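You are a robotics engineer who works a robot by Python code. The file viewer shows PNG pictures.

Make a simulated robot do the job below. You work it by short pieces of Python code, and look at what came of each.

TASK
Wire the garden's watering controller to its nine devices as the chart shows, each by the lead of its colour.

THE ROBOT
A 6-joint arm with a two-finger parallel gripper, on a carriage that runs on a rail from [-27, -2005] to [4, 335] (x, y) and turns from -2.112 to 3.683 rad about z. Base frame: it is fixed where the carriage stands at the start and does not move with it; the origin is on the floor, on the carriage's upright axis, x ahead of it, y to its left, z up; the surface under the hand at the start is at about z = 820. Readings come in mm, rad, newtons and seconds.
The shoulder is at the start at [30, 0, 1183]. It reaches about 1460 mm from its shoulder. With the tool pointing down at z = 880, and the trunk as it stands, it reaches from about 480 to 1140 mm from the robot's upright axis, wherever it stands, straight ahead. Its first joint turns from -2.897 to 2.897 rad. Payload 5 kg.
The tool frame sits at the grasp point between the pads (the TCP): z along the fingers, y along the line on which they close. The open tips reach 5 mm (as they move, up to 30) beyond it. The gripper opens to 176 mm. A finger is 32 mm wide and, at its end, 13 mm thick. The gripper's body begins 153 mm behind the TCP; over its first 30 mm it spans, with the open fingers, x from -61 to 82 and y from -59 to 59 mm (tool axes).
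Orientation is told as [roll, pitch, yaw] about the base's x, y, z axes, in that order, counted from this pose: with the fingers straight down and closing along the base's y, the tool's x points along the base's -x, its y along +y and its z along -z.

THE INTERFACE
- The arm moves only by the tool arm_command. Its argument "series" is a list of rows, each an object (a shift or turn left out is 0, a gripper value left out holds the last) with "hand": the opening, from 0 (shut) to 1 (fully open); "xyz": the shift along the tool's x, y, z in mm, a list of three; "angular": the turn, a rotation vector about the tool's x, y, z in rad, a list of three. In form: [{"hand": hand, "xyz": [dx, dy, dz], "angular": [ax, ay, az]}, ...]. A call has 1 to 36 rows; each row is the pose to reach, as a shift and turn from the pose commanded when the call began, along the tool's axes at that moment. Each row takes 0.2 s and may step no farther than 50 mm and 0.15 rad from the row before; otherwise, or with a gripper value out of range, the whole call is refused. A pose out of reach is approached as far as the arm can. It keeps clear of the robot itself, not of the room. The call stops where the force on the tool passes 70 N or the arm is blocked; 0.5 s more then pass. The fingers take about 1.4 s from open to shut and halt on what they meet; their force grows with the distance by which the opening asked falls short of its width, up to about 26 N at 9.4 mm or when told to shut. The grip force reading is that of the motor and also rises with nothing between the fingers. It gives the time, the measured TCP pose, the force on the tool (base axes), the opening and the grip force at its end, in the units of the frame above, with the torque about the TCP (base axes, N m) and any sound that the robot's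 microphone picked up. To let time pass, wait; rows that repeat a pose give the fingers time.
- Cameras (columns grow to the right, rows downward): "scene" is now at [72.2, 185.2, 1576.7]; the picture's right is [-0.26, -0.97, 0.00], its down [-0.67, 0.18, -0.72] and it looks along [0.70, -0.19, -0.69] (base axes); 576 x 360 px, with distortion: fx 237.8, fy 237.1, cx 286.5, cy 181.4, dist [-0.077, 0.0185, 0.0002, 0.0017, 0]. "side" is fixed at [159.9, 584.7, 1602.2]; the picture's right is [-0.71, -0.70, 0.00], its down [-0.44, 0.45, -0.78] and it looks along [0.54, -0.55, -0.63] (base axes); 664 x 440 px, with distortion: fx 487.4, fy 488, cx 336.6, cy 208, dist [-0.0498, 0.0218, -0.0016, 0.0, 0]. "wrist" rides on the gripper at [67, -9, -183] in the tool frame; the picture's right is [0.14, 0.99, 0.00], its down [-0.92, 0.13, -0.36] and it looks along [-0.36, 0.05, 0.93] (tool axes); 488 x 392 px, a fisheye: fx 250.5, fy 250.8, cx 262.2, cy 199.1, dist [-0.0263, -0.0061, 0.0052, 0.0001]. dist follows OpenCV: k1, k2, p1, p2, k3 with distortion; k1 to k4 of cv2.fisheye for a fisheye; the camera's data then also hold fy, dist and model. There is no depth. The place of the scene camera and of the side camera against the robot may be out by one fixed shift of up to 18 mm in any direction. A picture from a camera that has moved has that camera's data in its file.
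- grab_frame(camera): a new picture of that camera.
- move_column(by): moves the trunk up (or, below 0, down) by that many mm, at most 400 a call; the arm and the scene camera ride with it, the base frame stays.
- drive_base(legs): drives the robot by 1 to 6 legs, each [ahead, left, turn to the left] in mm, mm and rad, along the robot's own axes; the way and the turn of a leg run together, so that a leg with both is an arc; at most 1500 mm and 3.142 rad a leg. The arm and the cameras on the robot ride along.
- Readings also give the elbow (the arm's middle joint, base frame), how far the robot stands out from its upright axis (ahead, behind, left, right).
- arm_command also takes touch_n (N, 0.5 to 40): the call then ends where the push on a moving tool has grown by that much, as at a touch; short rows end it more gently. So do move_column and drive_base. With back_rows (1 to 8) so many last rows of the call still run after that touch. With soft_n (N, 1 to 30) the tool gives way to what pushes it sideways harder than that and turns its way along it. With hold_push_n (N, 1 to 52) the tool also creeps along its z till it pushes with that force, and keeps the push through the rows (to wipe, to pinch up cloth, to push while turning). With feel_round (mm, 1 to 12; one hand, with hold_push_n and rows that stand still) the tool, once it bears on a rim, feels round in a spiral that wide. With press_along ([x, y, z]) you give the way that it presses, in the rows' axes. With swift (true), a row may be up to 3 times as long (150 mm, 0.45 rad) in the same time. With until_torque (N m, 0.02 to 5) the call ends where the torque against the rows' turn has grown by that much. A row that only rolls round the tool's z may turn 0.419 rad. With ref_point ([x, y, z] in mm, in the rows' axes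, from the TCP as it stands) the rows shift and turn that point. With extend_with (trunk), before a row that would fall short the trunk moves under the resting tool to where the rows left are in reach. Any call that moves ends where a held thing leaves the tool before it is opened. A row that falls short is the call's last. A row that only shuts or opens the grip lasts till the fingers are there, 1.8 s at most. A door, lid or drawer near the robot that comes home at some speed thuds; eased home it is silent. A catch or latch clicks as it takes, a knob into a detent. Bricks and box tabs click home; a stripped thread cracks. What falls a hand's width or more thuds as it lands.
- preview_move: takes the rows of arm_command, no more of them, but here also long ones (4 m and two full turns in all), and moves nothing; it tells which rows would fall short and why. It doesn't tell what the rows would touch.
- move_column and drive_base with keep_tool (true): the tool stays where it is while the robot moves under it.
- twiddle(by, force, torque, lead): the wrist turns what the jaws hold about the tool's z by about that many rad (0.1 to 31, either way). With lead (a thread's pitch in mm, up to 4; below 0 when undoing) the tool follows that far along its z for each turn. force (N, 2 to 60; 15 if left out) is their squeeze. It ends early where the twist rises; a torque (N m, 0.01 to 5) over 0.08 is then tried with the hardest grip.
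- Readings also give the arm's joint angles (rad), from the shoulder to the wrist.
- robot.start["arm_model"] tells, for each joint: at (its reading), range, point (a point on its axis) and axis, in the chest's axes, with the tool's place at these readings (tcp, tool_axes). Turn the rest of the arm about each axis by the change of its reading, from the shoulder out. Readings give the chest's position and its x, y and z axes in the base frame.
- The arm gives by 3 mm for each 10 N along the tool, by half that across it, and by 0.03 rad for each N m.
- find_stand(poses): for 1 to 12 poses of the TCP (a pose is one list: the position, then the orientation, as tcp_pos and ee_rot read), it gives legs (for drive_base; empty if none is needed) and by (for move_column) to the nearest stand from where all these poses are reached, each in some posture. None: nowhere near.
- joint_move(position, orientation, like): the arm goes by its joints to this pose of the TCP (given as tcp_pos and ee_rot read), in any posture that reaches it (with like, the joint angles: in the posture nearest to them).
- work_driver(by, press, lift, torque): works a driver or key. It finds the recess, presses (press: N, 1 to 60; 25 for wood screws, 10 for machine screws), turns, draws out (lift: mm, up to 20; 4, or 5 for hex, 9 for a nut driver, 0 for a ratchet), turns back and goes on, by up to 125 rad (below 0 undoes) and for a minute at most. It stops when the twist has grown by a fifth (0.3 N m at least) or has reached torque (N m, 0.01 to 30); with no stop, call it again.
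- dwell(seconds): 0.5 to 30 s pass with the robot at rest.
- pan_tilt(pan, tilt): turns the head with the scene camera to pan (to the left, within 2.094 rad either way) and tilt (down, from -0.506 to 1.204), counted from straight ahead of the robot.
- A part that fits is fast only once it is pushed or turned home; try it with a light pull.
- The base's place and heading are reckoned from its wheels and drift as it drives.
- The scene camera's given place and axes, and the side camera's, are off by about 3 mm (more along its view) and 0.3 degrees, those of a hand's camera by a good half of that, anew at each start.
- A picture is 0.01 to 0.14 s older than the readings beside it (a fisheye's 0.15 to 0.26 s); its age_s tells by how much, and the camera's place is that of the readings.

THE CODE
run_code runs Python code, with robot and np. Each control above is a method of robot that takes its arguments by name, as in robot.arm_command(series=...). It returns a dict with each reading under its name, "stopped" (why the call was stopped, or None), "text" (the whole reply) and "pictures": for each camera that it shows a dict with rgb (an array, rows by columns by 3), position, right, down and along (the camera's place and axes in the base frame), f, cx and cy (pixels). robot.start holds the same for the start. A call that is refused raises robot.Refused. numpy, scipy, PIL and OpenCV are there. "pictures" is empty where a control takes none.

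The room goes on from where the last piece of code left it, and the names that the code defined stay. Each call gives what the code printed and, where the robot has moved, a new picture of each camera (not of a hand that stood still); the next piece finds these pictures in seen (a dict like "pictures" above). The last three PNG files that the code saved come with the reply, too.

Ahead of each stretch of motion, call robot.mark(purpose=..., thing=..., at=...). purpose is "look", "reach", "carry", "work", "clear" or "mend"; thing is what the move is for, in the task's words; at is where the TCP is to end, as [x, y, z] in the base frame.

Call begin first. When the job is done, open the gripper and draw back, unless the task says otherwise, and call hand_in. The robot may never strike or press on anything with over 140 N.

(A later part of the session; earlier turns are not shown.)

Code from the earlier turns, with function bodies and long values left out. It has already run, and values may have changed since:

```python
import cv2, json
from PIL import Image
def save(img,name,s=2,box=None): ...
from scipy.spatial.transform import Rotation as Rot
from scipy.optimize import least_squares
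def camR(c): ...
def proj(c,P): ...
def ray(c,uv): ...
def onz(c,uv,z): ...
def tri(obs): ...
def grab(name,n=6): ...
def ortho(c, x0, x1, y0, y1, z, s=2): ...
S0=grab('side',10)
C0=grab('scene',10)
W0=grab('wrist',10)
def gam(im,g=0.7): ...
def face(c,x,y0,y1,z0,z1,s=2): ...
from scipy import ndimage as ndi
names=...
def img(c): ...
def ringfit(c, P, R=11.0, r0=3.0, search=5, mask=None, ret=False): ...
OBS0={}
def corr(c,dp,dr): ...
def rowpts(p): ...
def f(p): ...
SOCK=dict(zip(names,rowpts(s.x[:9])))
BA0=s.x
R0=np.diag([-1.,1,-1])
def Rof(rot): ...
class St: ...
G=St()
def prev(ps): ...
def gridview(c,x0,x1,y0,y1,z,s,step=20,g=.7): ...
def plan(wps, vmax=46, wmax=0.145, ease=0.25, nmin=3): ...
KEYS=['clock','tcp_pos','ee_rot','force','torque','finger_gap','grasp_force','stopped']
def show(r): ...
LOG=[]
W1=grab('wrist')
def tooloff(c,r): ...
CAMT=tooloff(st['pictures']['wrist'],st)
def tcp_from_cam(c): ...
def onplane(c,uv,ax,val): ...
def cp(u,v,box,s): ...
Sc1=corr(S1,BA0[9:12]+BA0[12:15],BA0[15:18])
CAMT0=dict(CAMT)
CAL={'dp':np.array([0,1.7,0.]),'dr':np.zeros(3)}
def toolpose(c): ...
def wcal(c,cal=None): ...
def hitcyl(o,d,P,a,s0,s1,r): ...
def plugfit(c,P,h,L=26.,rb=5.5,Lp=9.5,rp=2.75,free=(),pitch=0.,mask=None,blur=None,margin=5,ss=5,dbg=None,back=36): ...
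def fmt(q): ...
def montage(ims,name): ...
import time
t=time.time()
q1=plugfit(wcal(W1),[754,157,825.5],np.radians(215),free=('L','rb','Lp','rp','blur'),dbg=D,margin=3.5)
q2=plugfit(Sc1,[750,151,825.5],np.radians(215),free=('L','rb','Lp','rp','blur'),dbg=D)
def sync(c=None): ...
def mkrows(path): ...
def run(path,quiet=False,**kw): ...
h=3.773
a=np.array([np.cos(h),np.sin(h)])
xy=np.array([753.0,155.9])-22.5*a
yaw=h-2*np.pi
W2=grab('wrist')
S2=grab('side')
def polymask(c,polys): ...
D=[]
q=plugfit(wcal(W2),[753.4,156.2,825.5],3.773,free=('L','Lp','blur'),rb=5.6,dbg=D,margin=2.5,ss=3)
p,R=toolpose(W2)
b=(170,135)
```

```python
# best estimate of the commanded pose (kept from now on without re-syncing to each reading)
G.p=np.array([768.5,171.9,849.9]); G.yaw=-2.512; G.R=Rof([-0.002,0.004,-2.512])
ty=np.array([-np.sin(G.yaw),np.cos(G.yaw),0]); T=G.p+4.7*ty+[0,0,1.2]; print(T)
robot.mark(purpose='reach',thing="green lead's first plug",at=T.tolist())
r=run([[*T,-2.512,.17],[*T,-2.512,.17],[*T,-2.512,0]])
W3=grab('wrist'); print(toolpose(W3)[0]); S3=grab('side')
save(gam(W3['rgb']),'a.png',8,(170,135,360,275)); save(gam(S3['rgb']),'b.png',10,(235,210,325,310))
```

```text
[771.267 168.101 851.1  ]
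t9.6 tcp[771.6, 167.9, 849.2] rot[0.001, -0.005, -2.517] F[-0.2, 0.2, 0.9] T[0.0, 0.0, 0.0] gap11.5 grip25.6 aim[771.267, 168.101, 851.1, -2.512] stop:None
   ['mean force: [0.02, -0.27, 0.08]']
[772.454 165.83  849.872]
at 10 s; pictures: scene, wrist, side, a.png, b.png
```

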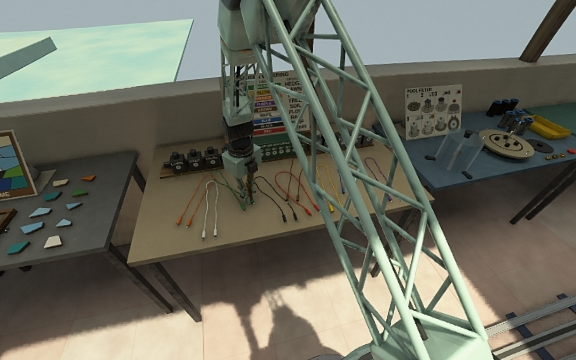

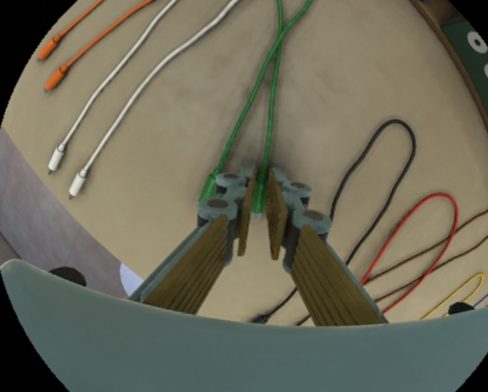

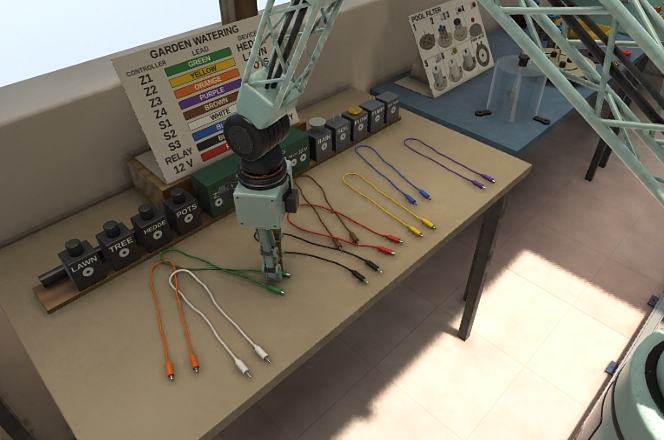

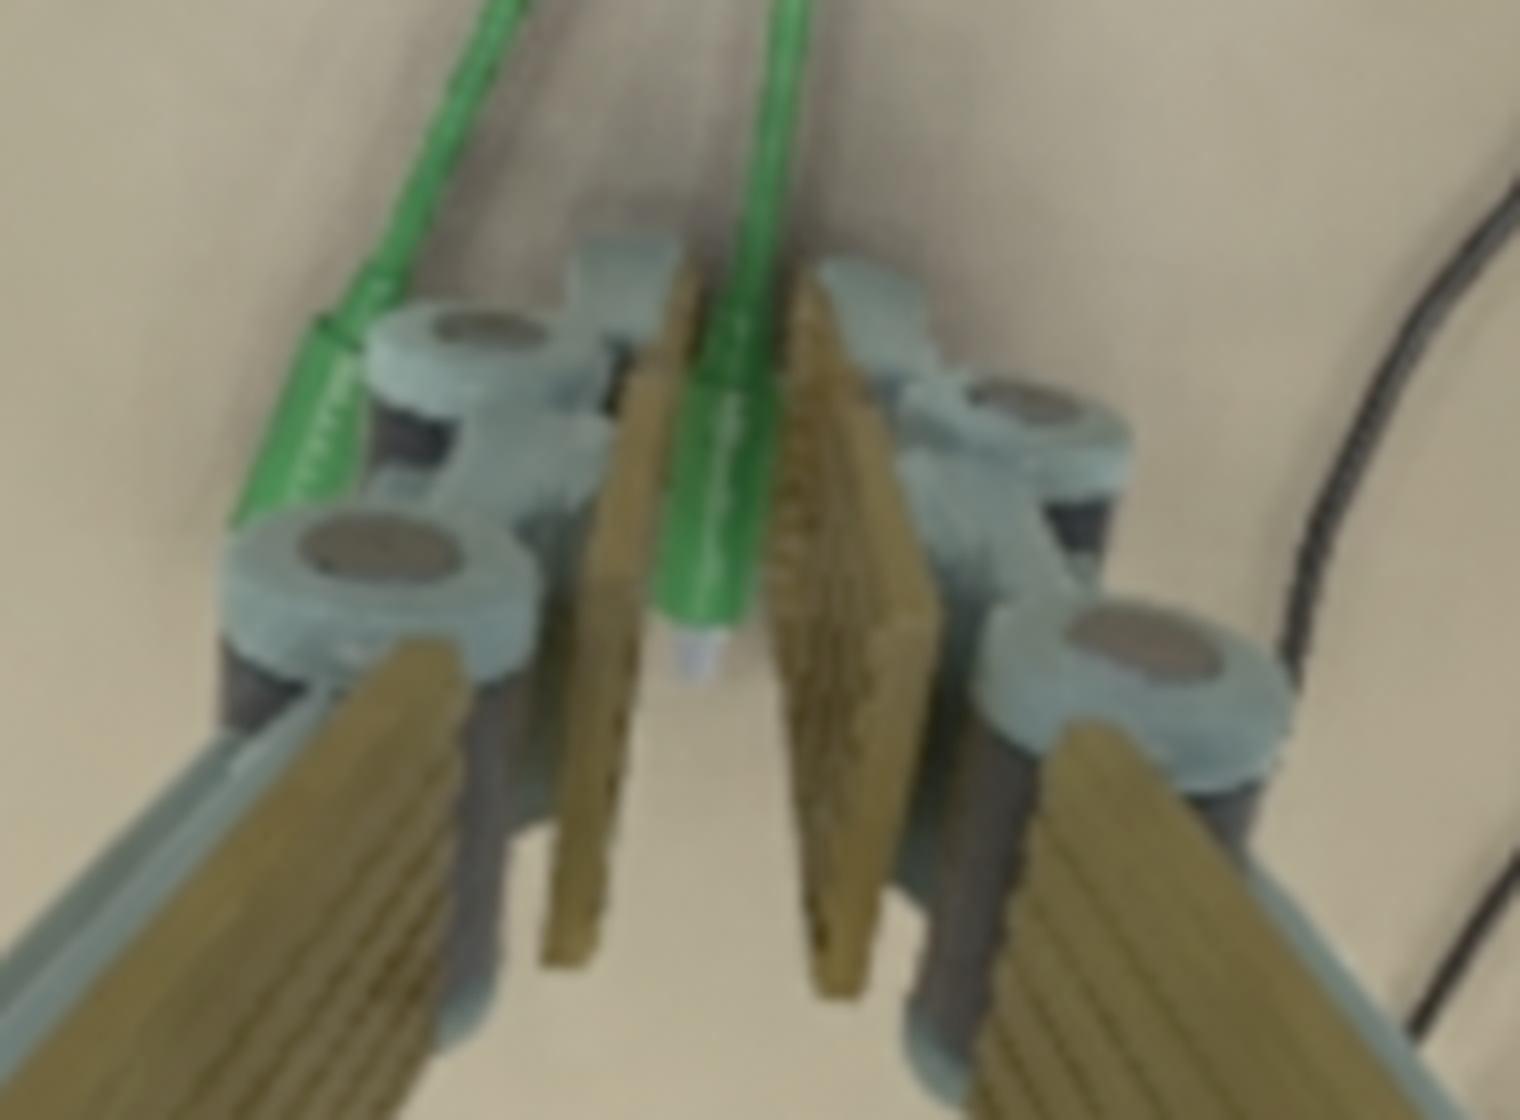

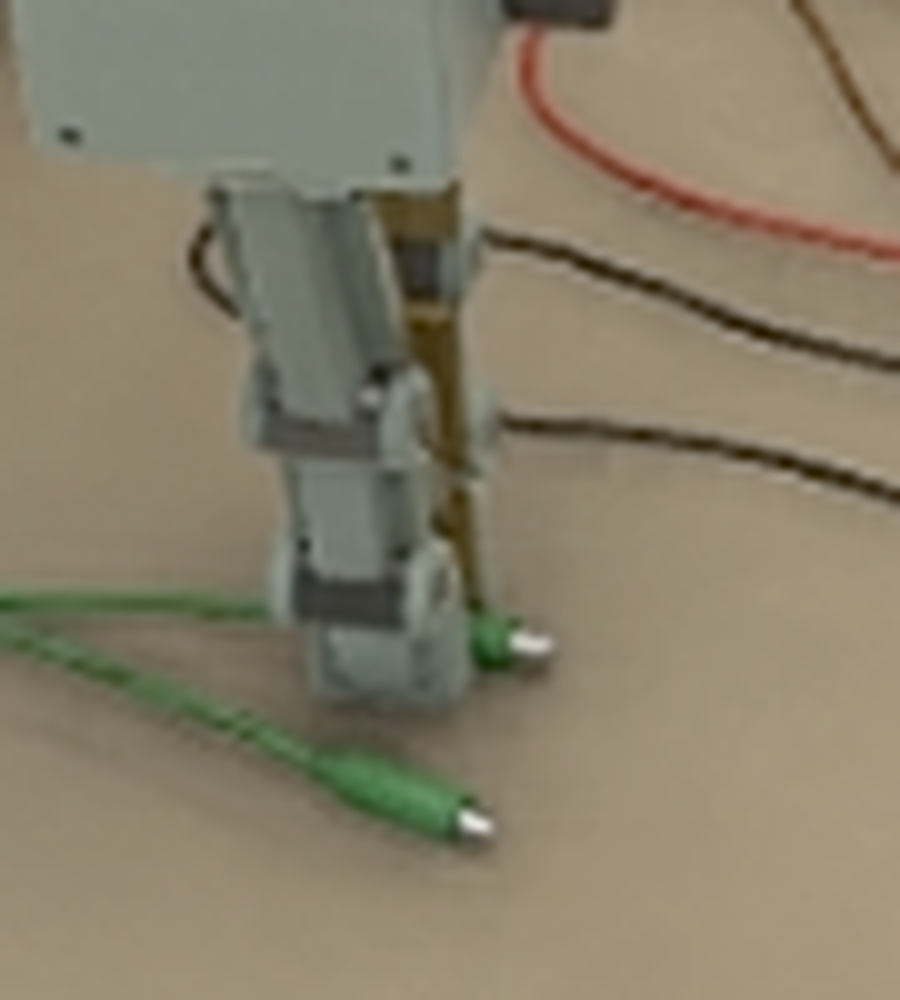

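```python
def gray(c):
    g=img(c).mean(2).astype(np.float32); g=np.log(g+8); return cv2.GaussianBlur(g,(0,0),1.0)-cv2.GaussianBlur(g,(0,0),5)
def relpose(A,B,z=823,keep=None):
    gA,gB=gray(A),gray(B); gy,gx=np.gradient(gA); m=np.hypot(gx,gy)>.015
    V,U=np.nonzero(m); k=(V<300)&~((U>130)&(U<385)&(V>150)&(np.abs(U-258)<75+np.maximum(0,V-215)*.75))&(np.hypot(U-262,V-199)<235)
    U,V=U[k],V[k]; P=onz(A,np.c_[U,V],z); k=(P[:,0]>590)&(P[:,0]<990)&~((np.abs(U-265)<30)&(V>60)); U,V,P=U[k],V[k],P[k]
    p,R=toolpose(B)
    def cam(x):
        dR=Rot.from_rotvec(x[3:]*.003).as_matrix(); c=corr(B,np.zeros(3),x[3:]*.003); c['position']=p+x[:3]+dR@(B['position']-p); return c
    def f(x):
        uv=proj(cam(x),P); return ndi.map_coordinates(gB,[uv[:,1],uv[:,0]],order=1)-gA[V,U]
    s=least_squares(f,np.zeros(6),diff_step=None,jac=lambda x:np.stack([(f(x+.1*e)-f(x-.1*e))/.2 for e in np.eye(6)],1),loss='soft_l1',f_scale=.02)
    return s.x[:3],s.x[3:]*.003,s.fun.std(),len(U)
print(relpose(W2,W3)); print(relpose(W2,W1))
for c in (W1,W2,W3):
    p,R=toolpose(c); print(p,Rot.from_matrix(R@R0).as_euler('xyz'))
for l in LOG: print(l[0][-1],l[2]['tcp_pos'],l[2]['ee_rot'],l[2]['joint angles'],l[2]['chest position'],l[2]['robot x, y, heading'])
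```

```text
(array([0.183, 2.636, 0.028]), array([ 0.004,  0.002, -0.   ]), np.float32(0.037529573), 21630)
(array([ 1.799, -0.964,  1.818]), array([-0.   ,  0.009,  0.003]), np.float32(0.061665833), 21630)
[768.698 158.239 915.382] [ 0.002 -0.004 -2.528]
[769.373 171.837 850.097] [-0.008  0.002 -2.516]
[772.454 165.83  849.872] [ 0.    -0.005 -2.516]
[766.   161.   915.    -2.53   0.2 ] [769.0, 158.3, 916.7] [0.002, -0.004, -2.528] [-0.213, 0.747, 0.0, 1.852, -0.003, 0.545, 2.745] [-0.7, -0.3, 1182.9] [-1.6, 0.5, -0.002]
[771.162 169.181 859.     -2.51    0.17 ] [769.6, 170.3, 858.0] [-0.006, 0.001, -2.519] [-0.223, 0.824, 0.0, 1.852, 0.012, 0.466, 2.73] [-0.6, -0.2, 1182.9] [-1.6, 0.5, -0.002]
[771.162 169.181 840.5    -2.51    0.17 ] [768.3, 171.3, 850.4] [-0.006, 0.001, -2.519] [-0.225, 0.834, 0.0, 1.854, 0.012, 0.454, 2.731] [-0.6, -0.2, 1182.9] [-1.6, 0.5, -0.002]
[771.267 168.101 851.1    -2.512   0.   ] [771.6, 167.9, 849.2] [0.001, -0.005, -2.517] [-0.223, 0.838, 0.0, 1.843, -0.003, 0.466, 2.742] [-0.6, -0.2, 1182.9] [-1.6, 0.5, -0.002]
at 10 s; pictures: none, as the robot has not moved
```

```python
YAW0=-0.012
path=plan([[770,164,888,-2.40,0],[825,115,915,-1.4,0],[915,132,903,-0.3,0],[960,138.5,894,YAW0,0]])
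robot.mark(purpose='carry',thing="green lead's first plug to Z1",at=[960,138.5,894])
r=run(path); print(len(path))
W4=grab('wrist'); print(toolpose(W4)[0]); S4=grab('side')
save(gam(W4['rgb']),'a.png',3); save(gam(W4['rgb']),'b.png',8,(170,135,360,275)); save(gam(S4['rgb']),'c.png',6,(130,140,330,330))
```

```text
t14.1 tcp[960.5, 140.0, 891.5] rot[-0.002, -0.003, -0.013] F[-0.9, 0.1, 0.3] T[-0.01, -0.02, 0.02] gap12.0 grip25.4 aim[960.0, 138.5, 894.0, -0.012] stop:None
20
[958.834 140.251 892.134]
at 14 s; pictures: scene, wrist, side, a.png, b.png, c.png
```

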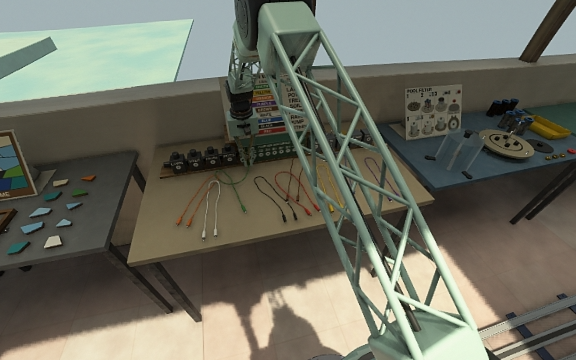

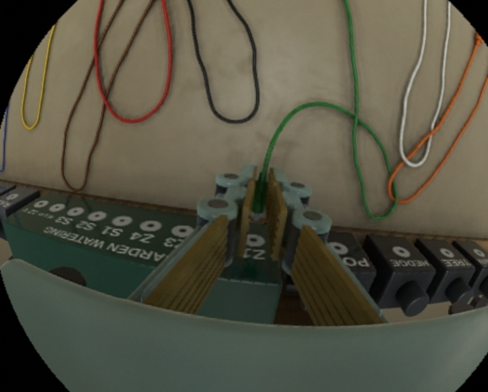

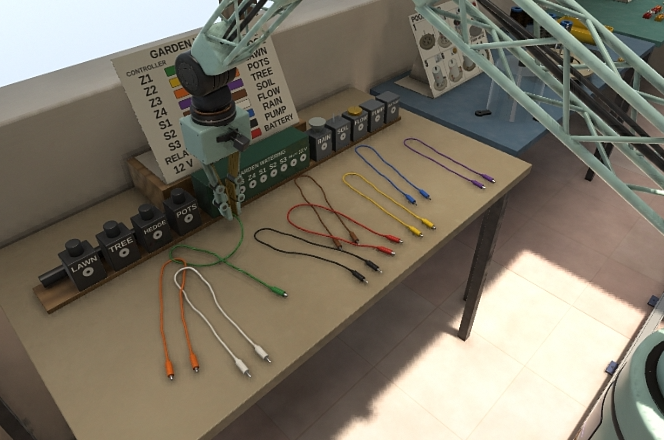

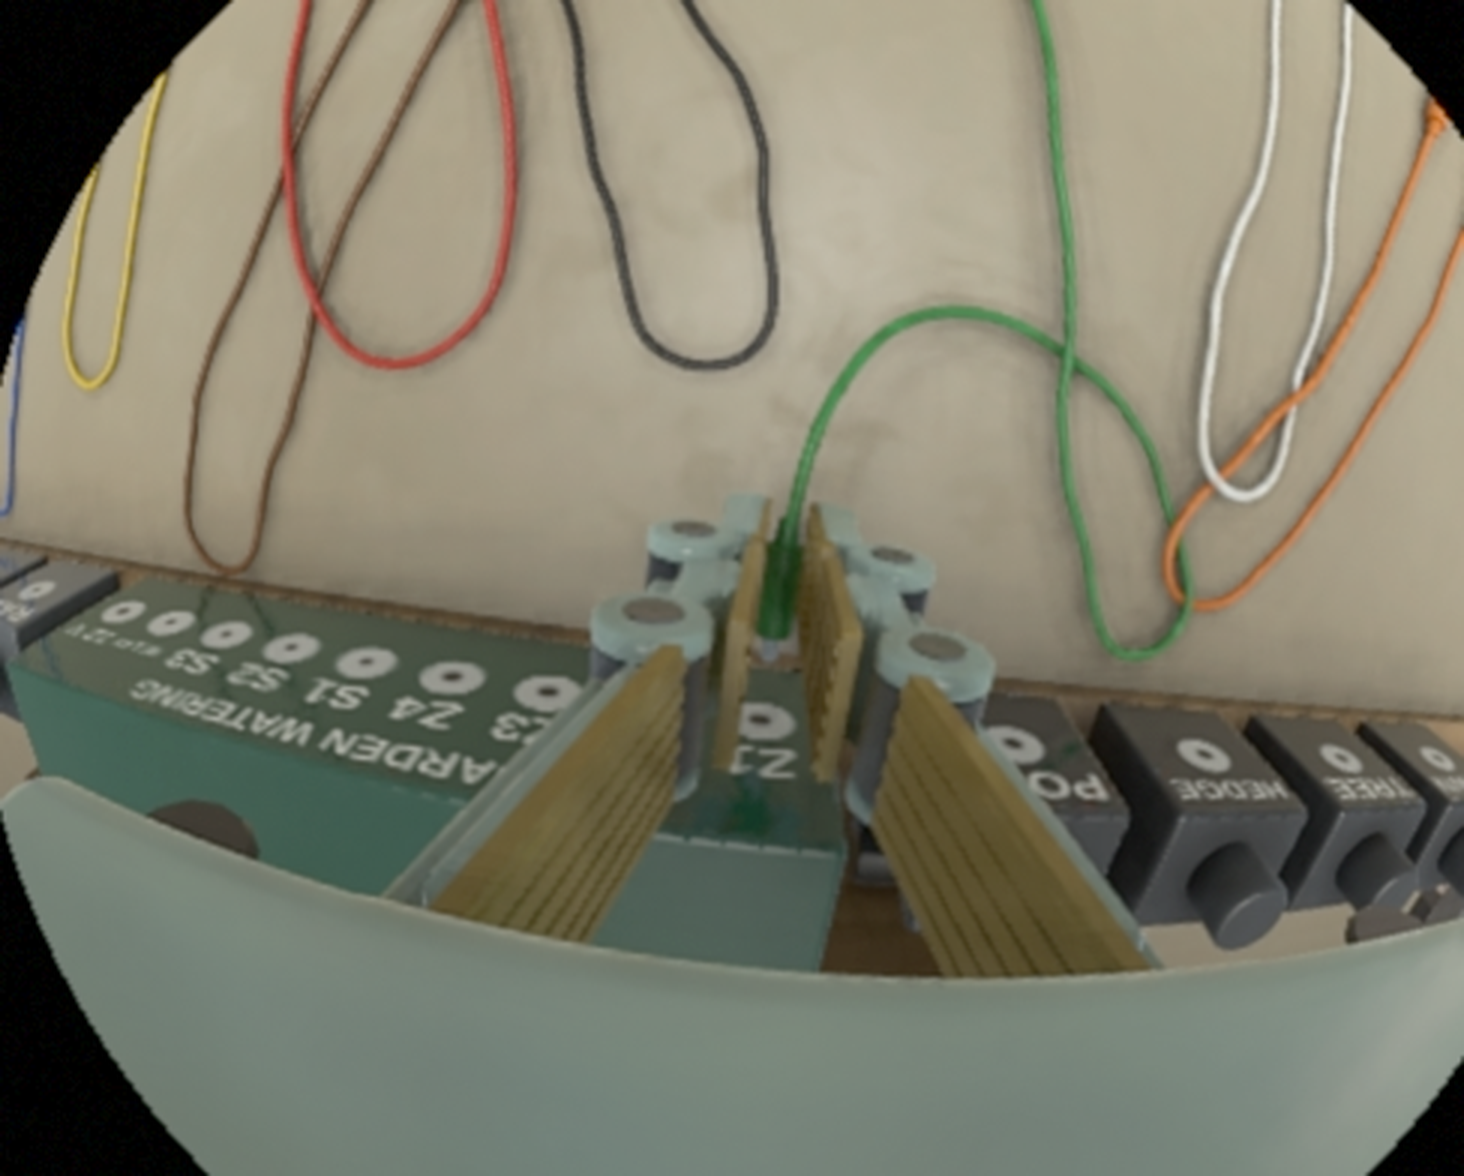

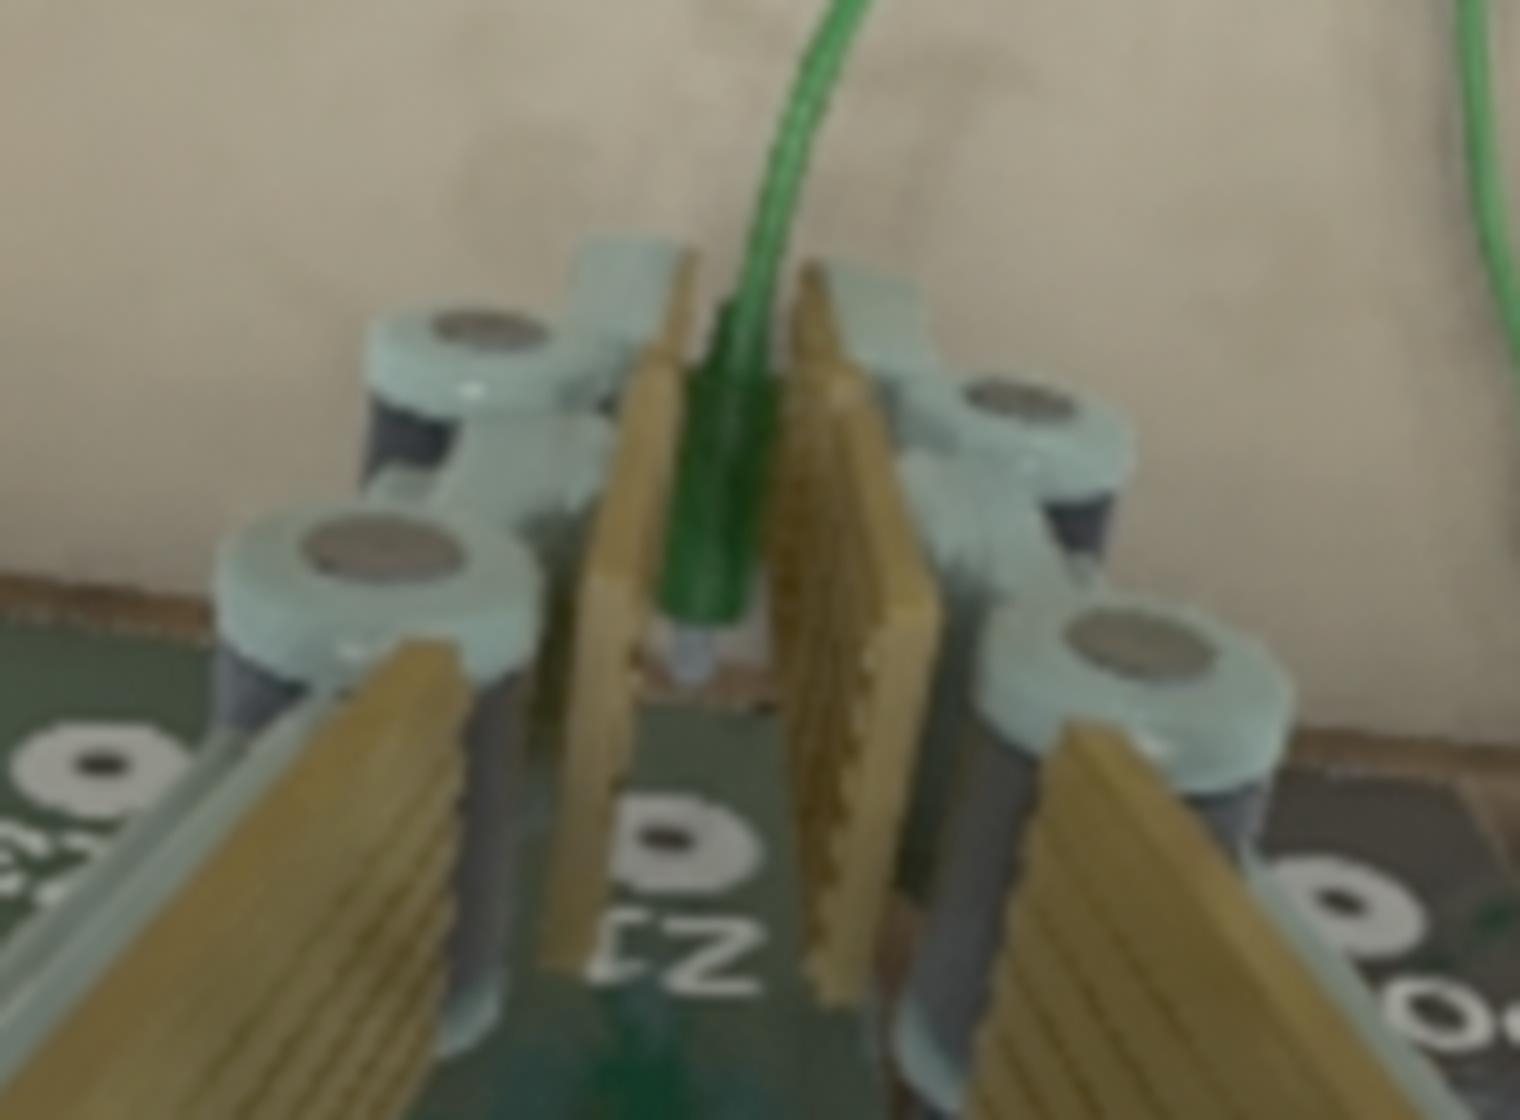

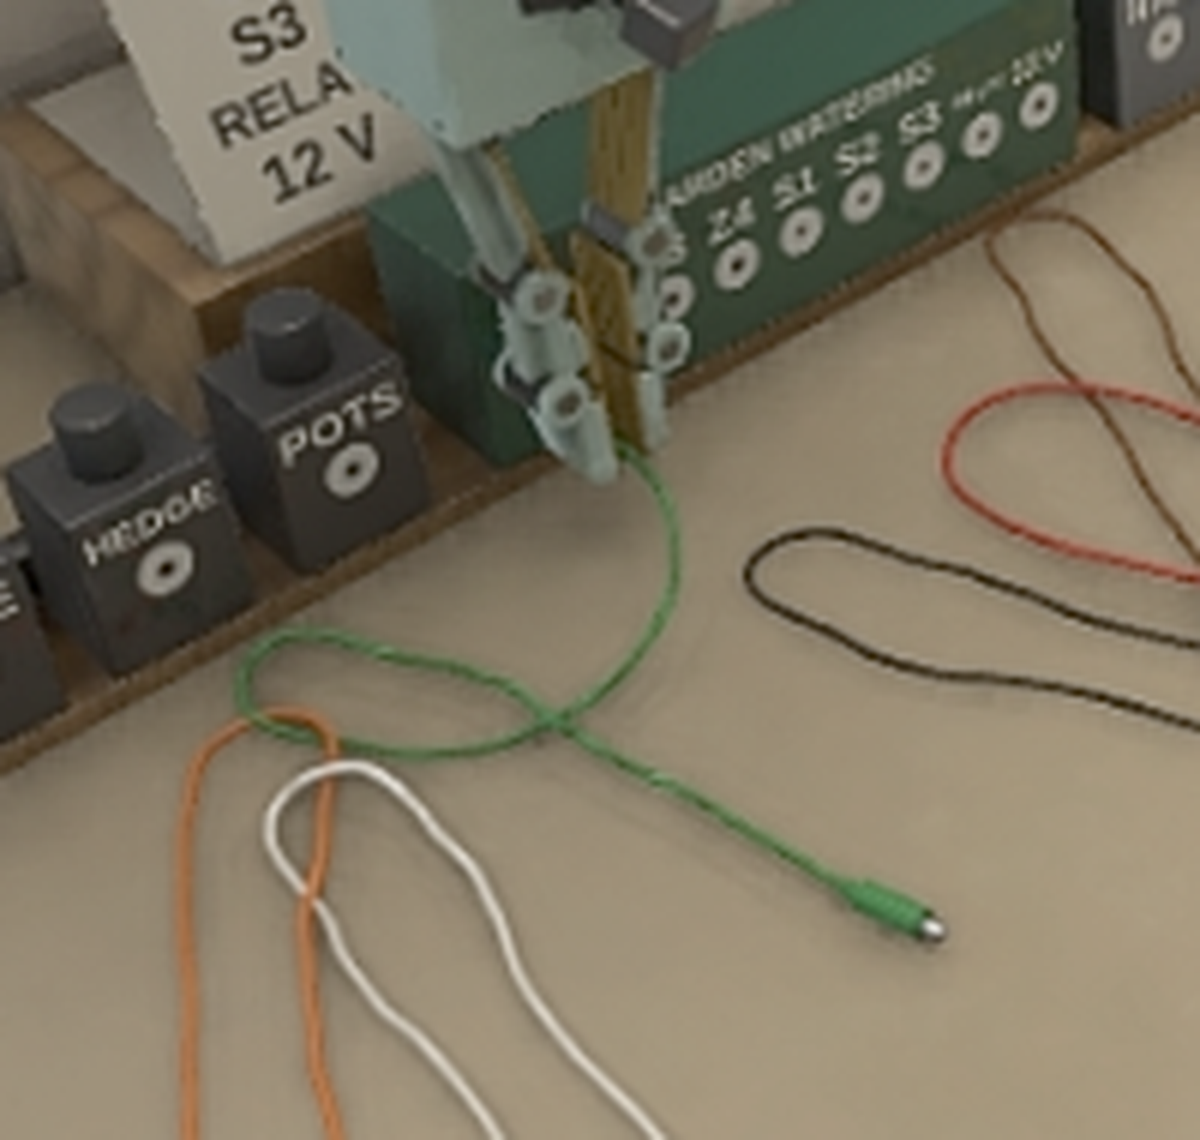

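```python
HOLE={n:(3.3 if n in('LAWN','TREE','HEDGE','POTS','Z1','Z2','Z3','Z4','12V','BATTERY') else 2.3) for n in names}
def holefit(c,P,rh=3.3,search=6,ss=5,mask=None,dbg=None,Rw=7.5):
    P=np.array(P,float); I=img(c).mean(2); H,Wd=I.shape
    ext=proj(c,[P+[0,a,b] for a in(-13-search,13+search) for b in(-13-search,13+search)])
    u0,v0=np.maximum(np.floor(ext.min(0)).astype(int),0); u1,v1=np.minimum(np.ceil(ext.max(0)).astype(int),[Wd-1,H-1])
    if u1-u0<6 or v1-v0<6: return None
    g=I[v0:v1+1,u0:u1+1]; nh,nw=g.shape; o=(np.arange(ss)+.5)/ss-.5
    UU,VV=np.meshgrid((np.arange(u0,u1+1)[:,None]+o).ravel(),(np.arange(v0,v1+1)[:,None]+o).ravel())
    d=ray(c,np.c_[UU.ravel(),VV.ravel()]); t=(P[0]-c['position'][0])/d[:,0]; Q=(c['position']+d*t[:,None]).reshape(UU.shape+(3,)); Y=Q[...,1]-P[1]; Z=Q[...,2]-P[2]
    Yc=Y.reshape(nh,ss,nw,ss).mean((1,3)); Zc=Z.reshape(nh,ss,nw,ss).mean((1,3)); bl=.62 if c['model']=='fisheye' else .3
    def disc(a,b,r): return cv2.GaussianBlur(np.clip((r-np.hypot(Y-a,Z-b))/.4+.5,0,1).astype(np.float32),(0,0),bl*ss).reshape(nh,ss,nw,ss).mean((1,3))
    ok=np.ones_like(g,bool) if mask is None else mask[v0:v1+1,u0:u1+1]
    best=None
    for a in np.arange(-search,search+.1,1.5):
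        for b in np.arange(-search,search+.1,1.5):
            rr=np.hypot(Yc-a,Zc-b); i=(rr<rh)&ok; o_=(rr>rh+2)&(rr<9.5)&ok
            if i.sum()<1 or o_.sum()<6: continue
            e=g[i].mean()-np.percentile(g[o_],30)
            if best is None or e<best[0]: best=(e,a,b)
    if best is None: return None
    p=np.array(best[1:])
    for it in range(2):
        w=(np.hypot(Yc-p[0],Zc-p[1])<Rw)&ok
        if w.sum()<8: return None
        def res(x):
            A=np.c_[disc(x[0],x[1],rh)[w],disc(x[0],x[1]+.8,11.3)[w],np.ones(w.sum())]; k=np.linalg.solve(A.T@A+np.diag([0,.02,0]),A.T@g[w]); res.k=k; return A@k-g[w]
        s=least_squares(res,p,jac=lambda x:np.stack([(res(x+.1*e)-res(x-.1*e))/.2 for e in np.eye(2)],1),loss='soft_l1',f_scale=5,max_nfev=15); p=s.x
    res(p); Pn=P+[0,*p]
    return proj(c,Pn)[0],Pn,s.fun.std()/g[w].std(),res.k[0]/g[w].max()
for n in names[:14]:
    P=SOCK[n]+[0,5,0]; o=holefit(wcal(W4),P,HOLE[n])
    if o: print(n,o[0],o[1],round(o[2],2),round(o[3],2))
save(gam(W4['rgb']),'a.png',14,(100,205,200,255)); save(gam(W4['rgb']),'b.png',20,(235,195,280,265))
```

```text
LAWN [478.891 252.136] [1012.45   461.321  871.415] 0.22 -0.51
TREE [446.776 252.12 ] [1011.492  380.564  872.723] 0.17 -0.62
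HEDGE [401.058 250.958] [1010.533  300.587  873.988] 0.13 -0.69
POTS [337.182 247.313] [1009.575  221.338  875.165] 0.16 -0.68
Z1 [252.878 239.384] [1008.569  139.045  876.443] 0.48 -0.58
Z2 [212.722 227.512] [1008.162   99.525  864.01 ] 0.92 -0.09
Z3 [182.28 230.07] [1007.755   72.614  877.415] 0.13 -0.7
Z4 [150.325 225.021] [1007.348   39.669  877.892] 0.12 -0.7
S1 [121.657 220.066] [1006.941    6.835  878.463] 0.15 -0.69
S2 [ 96.612 215.261] [1006.533  -25.922  878.866] 0.14 -0.7
S3 [ 78.988 205.14 ] [1006.126  -63.759  864.945] 0.97 -0.17
RELAY [ 64.138 202.233] [1005.719  -89.874  865.554] 0.72 0.13
12V [ 44.555 196.949] [1005.312 -133.723  862.797] 0.74 -0.0
RAIN [  7.703 193.6  ] [1004.368 -216.644  877.636] 0.62 -0.58
at 14 s; pictures: a.png, b.png
```

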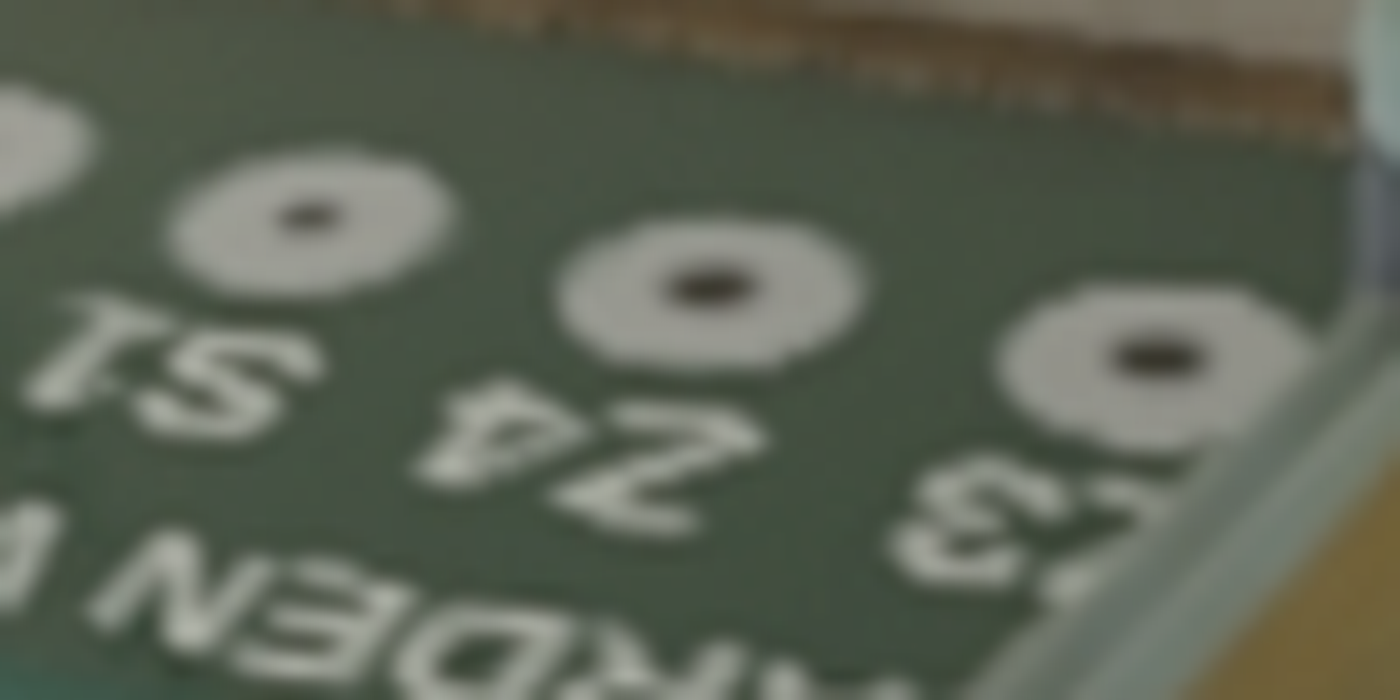

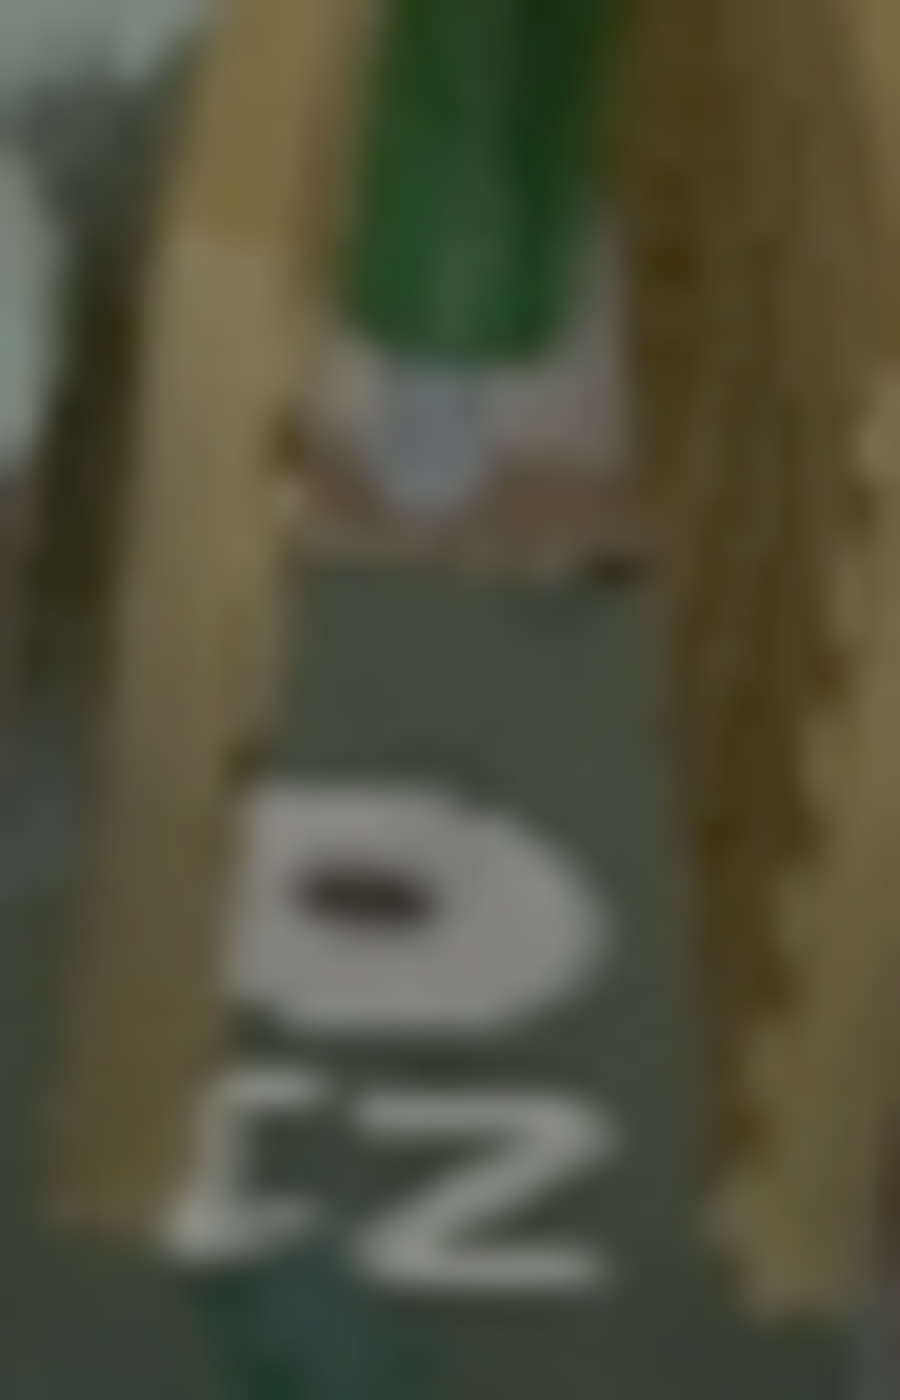

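```python
VIEWS={'W0':W0,'W1':W1,'W4':W4}
OBS={}   # (view,socket)->(uv,sigma,kind)
for (k,n),uv in OBS0.items(): OBS[{'side':'side','scene':'scene','wrist':'W0'}[k],n]=(uv,{'side':.06,'scene':.12,'wrist':.08}[k],'ring')
for n in ('Z1','Z2','Z3','Z4','S1'):
    o=holefit(wcal(W1),SOCK[n]+[0,6,0],HOLE[n]); print('W1',n,o[1],round(o[2],2))
    if o[2]<.35: OBS['W1',n]=(o[0],.1,'hole')
def fingermask(c):
    m=polymask(c,[[(120,305),(196,224),(196,196),(214,172),(240,162),(258,164),(251,205),(246,240),(243,258),(232,268),(200,320)],
                  [(268,165),(288,168),(313,186),(312,208),(333,218),(330,240),(390,325),(312,328),(283,270),(272,262),(266,205)],
                  [(0,255),(30,258),(85,268),(90,285),(200,312),(330,324),(445,315),(450,300),(488,295),(488,392),(0,392)]])
    U,V=np.meshgrid(np.arange(488),np.arange(392)); return m&(np.hypot(U-262,V-199)<262)
FM=fingermask(W4)
for n in ['LAWN','TREE','HEDGE','POTS','Z1','Z3','Z4','S1','S2','S3','RELAY','12V']:
    P=SOCK[n]+[0,6-SOCK[n][1]*.012,6-SOCK[n][1]*.011]; o=holefit(wcal(W4),P,HOLE[n],mask=FM); print('W4',n,o[0],o[1],round(o[2],2))
    if o[2]<.35: OBS['W4',n]=(o[0],.1,'hole')
FTIP=[(cp(737,283,(170,135),10),(16,-17.55,30)),(cp(1140,343,(170,135),10),(16,17.55,30)),(cp(609,232,(170,135),8),(16,-15.2,30)),(cp(888,272,(170,135),8),(16,15.2,30))]
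def posecorr(c,x):
    p,R=toolpose(c); dR=Rot.from_rotvec(x[3:]).as_matrix(); c2=corr(c,np.zeros(3),x[3:]); c2['position']=p+x[:3]+dR@(c['position']-p); return c2
def bundle(fix34=False):
    vn=list(VIEWS)
    def unpack(p):
        cal={'dp':p[24:27],'dr':p[27:30]}
        cams={'side':corr(S0,p[9:12]+p[12:15],p[15:18]),'scene':corr(C0,p[9:12]+p[18:21],p[21:24])}
        for i,k in enumerate(vn): cams[k]=wcal(posecorr(VIEWS[k],p[30+6*i:36+6*i]),cal)
        return cams,cal
    def f(p):
        Pn=rowpts(p[:9]); cams,cal=unpack(p); r=[]
        for k in cams:
            ks=[(n,o) for (kk,n),o in OBS.items() if kk==k]
            if not ks: continue
            P=np.array([Pn[names.index(n)]+[.4 if o[2]=='ring' else 0,0,0] for n,o in ks])
            r+=list(((proj(cams[k],P)-np.array([o[0] for n,o in ks]))/np.array([o[1] for n,o in ks])[:,None]).ravel())
        ct=corr(CAMT0,cal['dp'],cal['dr'])
        for uv,P in FTIP: r+=list((proj(ct,P)[0]-uv)/np.array([.4,1.0]))
        r+=list(p[9:12]/8)+list(p[12:15]/2.5)+list(p[15:18]/.004)+list(p[18:21]/2.5)+list(p[21:24]/.004)+list(p[24:27]/2)+list(p[27:30]/.003)
        for i in range(len(vn)): r+=list(p[30+6*i:33+6*i]/1.0)+list(p[33+6*i:36+6*i]/.003)
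        if fix34: r.append((p[7]-34)/.005)
        return np.array(r)
    s=least_squares(f,np.r_[BA0,np.zeros(6*len(vn))],x_scale='jac',loss='soft_l1',f_scale=2)
    cams,cal=unpack(s.x); sd=np.sqrt(np.diag(np.linalg.inv(s.jac.T@s.jac)))
    print('row',s.x[:9],'\n sd',sd[:9],'\n cal',cal,'rms',s.fun.std(),'\n poses',s.x[30:].reshape(-1,6))
    return s.x,cams,cal
x,cams,cal=bundle(); x34,cams34,cal34=bundle(True)
for xx,cc,ca in((x,cams,cal),(x34,cams34,cal34)):
    p,R=toolpose(posecorr(W4,xx[42:48])); print('Z1 in tool',R.T@(rowpts(xx[:9])[4]-p),'row dir',R.T@(rowpts(xx[:9])[0]-rowpts(xx[:9])[4])/323,'tcp',p)
```

```text
W1 Z1 [1008.569  138.963  872.393] 0.1
W1 Z2 [1008.162  105.382  871.969] 0.11
W1 Z3 [1007.755   71.824  871.575] 0.13
W1 Z4 [1007.348   38.278  871.174] 0.11
W1 S1 [1006.941    4.569  870.762] 0.12
W4 LAWN [478.89  252.136] [1012.45   461.319  871.414] 0.22
W4 TREE [446.777 252.12 ] [1011.492  380.566  872.723] 0.17
W4 HEDGE [401.058 250.958] [1010.533  300.587  873.988] 0.13
W4 POTS [337.26  247.337] [1009.575  221.411  875.201] 0.1
W4 Z1 [252.885 239.388] [1008.569  139.052  876.449] 0.22
W4 Z3 [182.28 230.07] [1007.755   72.614  877.415] 0.13
W4 Z4 [150.324 225.022] [1007.348   39.669  877.893] 0.12
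W4 S1 [121.657 220.065] [1006.941    6.834  878.463] 0.15
W4 S2 [ 96.611 215.26 ] [1006.533  -25.924  878.865] 0.14
W4 S3 [ 74.948 210.898] [1006.126  -58.466  879.506] 0.1
W4 RELAY [ 56.504 206.811] [1005.719  -90.884  879.862] 0.16
W4 12V [ 40.541 203.23 ] [1005.312 -123.156  880.571] 0.11
row [1009.866    2.071  869.561   -0.012   84.131   79.089   80.159   34.065   75.095] 
 sd [0.84  0.776 1.779 0.002 0.224 0.205 0.223 0.067 0.156] 
 cal {'dp': array([0.066, 0.846, 0.92 ]), 'dr': array([-0.005, -0.002, -0.   ])} rms 0.4793507241291788 
 poses [[ 0.395  0.085  0.356 -0.001 -0.002  0.002]
 [-0.155  0.356  0.844 -0.004 -0.002  0.002]
 [-0.322 -0.548 -1.268  0.     0.001 -0.006]]
row [1009.462    2.094  870.06    -0.011   83.967   79.007   79.984   34.      74.998] 
 sd [0.741 0.794 1.695 0.002 0.148 0.188 0.13  0.005 0.12 ] 
 cal {'dp': array([0.044, 0.859, 1.006]), 'dr': array([-0.005, -0.002, -0.   ])} rms 0.4833973987441448 
 poses [[ 0.625  0.625  0.228 -0.001 -0.002  0.002]
 [-0.133  0.068  0.89  -0.004 -0.002  0.002]
 [-0.589 -0.812 -1.105  0.     0.001 -0.006]]
Z1 in tool [-52.878  -0.348  21.539] row dir [0.008 1.005 0.   ] tcp [958.512 139.703 890.867]
Z1 in tool [-52.691  -0.332  21.202] row dir [ 0.008  1.003 -0.   ] tcp [958.245 139.439 891.03 ]
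at 14 s; pictures: none, as the robot has not moved
```

```python
CAL=cal34; ROW=x34[:9].copy(); ROW[4:9]=[84,79,80,34,75]; SOCK=dict(zip(names,rowpts(ROW)))
SIDEC=(x34[9:12]+x34[12:15],x34[15:18]); SCENEC=(x34[9:12]+x34[18:21],x34[21:24])
CT=corr(CAMT0,CAL['dp'],CAL['dr'])
print(onplane(CT,[cp(430,500,(235,195),20),cp(438,420,(235,195),20),cp(447,352,(235,195),20),cp(735,375,(170,135),8)],2,24.5))
T=G.p+np.array([18.0,-0.3,2.8]); 
robot.mark(purpose='carry',thing="green lead's first plug to Z1",at=T.tolist())
r=run([[*(G.p+[6,-.3,2.4]),-0.005,0],[*(G.p+[13,-.3,2.8]),-0.005,0],[*(G.p+[17,-.3,2.8]),-0.005,0],[*T,-0.005,0]])
W5=grab('wrist'); print(toolpose(W5)[0])
save(gam(W5['rgb']),'b.png',20,(235,185,280,255))
```

```text
[[-33.274   0.181  24.5  ]
 [-29.213   0.023  24.5  ]
 [-25.797  -0.011  24.5  ]
 [  3.453   0.069  24.5  ]]
t15.3 tcp[978.1, 137.1, 896.0] rot[-0.002, 0.0, -0.005] F[-0.3, -1.5, 0.4] T[-0.06, -0.04, -0.06] gap12.0 grip25.3 aim[978.0, 138.2, 896.8, -0.005] stop:None
[979.167 138.868 896.492]
at 15 s; pictures: scene, wrist, side, b.png
```

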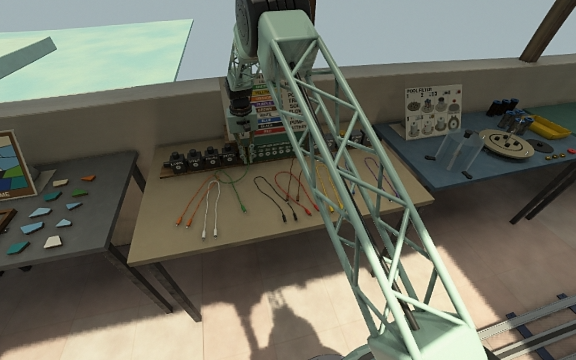

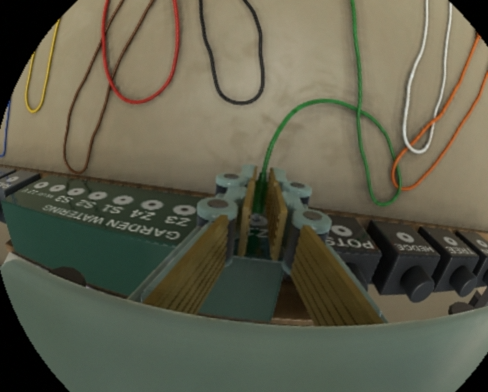

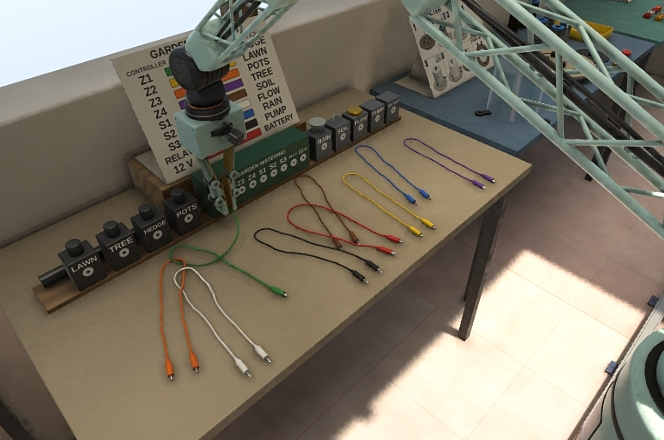

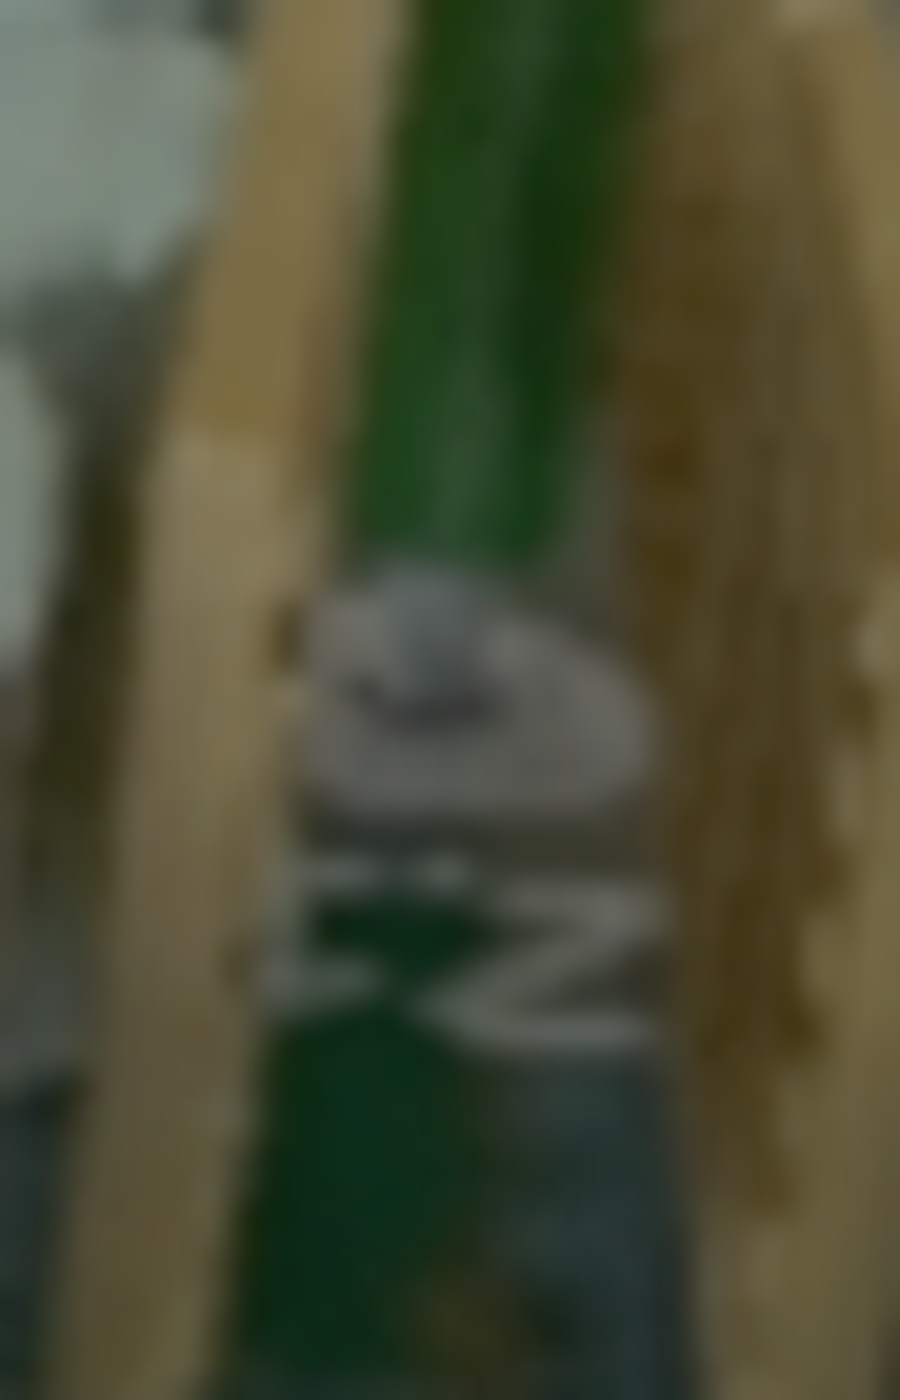

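```python
PLUGGED=set()
def locate(c,target,skip=(),verbose=True,mask=None):
    mask=FM if mask is None else mask; x=np.zeros(6); used={}
    for it in range(2):
        cc=wcal(posecorr(c,x)); used={}
        for n in names:
            if n in PLUGGED or n in skip: continue
            uv=proj(cc,SOCK[n])[0]
            if not(8<uv[0]<480 and 8<uv[1]<384) or not mask[int(uv[1]),int(uv[0])] or abs(SOCK[n][1]-cc['position'][1])>380: continue
            o=holefit(cc,SOCK[n],HOLE[n],search=7.5 if it==0 else 3,mask=mask,ss=3 if it==0 else 5)
            if o and o[2]<.33 and o[3]<-.35: used[n]=o[0]
        if not used: print('no holes'); break
        P=np.array([SOCK[n] for n in used]); UV=np.array(list(used.values()))
        def f(x): return np.r_[((proj(wcal(posecorr(c,x)),P)-UV)/.1).ravel(),x[:3]/1.3,x[3:]/.003]
        s=least_squares(f,x,x_scale=[1,1,1,.003,.003,.003],loss='soft_l1',f_scale=2); x=s.x
    p,R=toolpose(posecorr(c,x)); t=R.T@(SOCK[target]-p)
    J=np.stack([(lambda pr:pr[1].T@(SOCK[target]-pr[0])-t)(toolpose(posecorr(c,x+e)))/e.sum() for e in np.diag([.1,.1,.1,1e-4,1e-4,1e-4])],1)
    sd=np.sqrt(np.diag(J@np.linalg.inv(s.jac.T@s.jac)@J.T)) if used else np.full(3,9.)
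    e=Rot.from_matrix(R@R0).as_euler('xyz')
    if verbose: print(target,'in tool',t,'sd',sd,'| tcp',p,'rot',e,'| corr',x[:3],'holes',list(used),'rms',round(float(s.fun[:-6].std()*.1),3) if used else None)
    return t,p,e
t=time.time(); locate(W4,'Z1'); locate(W5,'Z1',skip=('Z1',)); print(time.time()-t)
```

```text
Z1 in tool [-52.715  -0.347  21.246] sd [0.044 0.055 0.062] | tcp [958.217 139.455 891.062] rot [-0.    -0.005 -0.019] | corr [-0.618 -0.796 -1.073] holes ['LAWN', 'TREE', 'HEDGE', 'POTS', 'Z1', 'Z3', 'Z4', 'S1', 'S2', 'S3', 'RELAY', '12V', 'RAIN'] rms 0.044
Z1 in tool [-33.774  -0.067  25.949] sd [0.048 0.061 0.07 ] | tcp [977.244 138.426 896.015] rot [-0.006  0.    -0.004] | corr [-1.923 -0.442 -0.477] holes ['TREE', 'HEDGE', 'POTS', 'Z3', 'Z4', 'S1', 'S2', 'S3', 'RELAY', '12V', 'RAIN'] rms 0.111
9.539949178695679
at 15 s; pictures: none, as the robot has not moved
```

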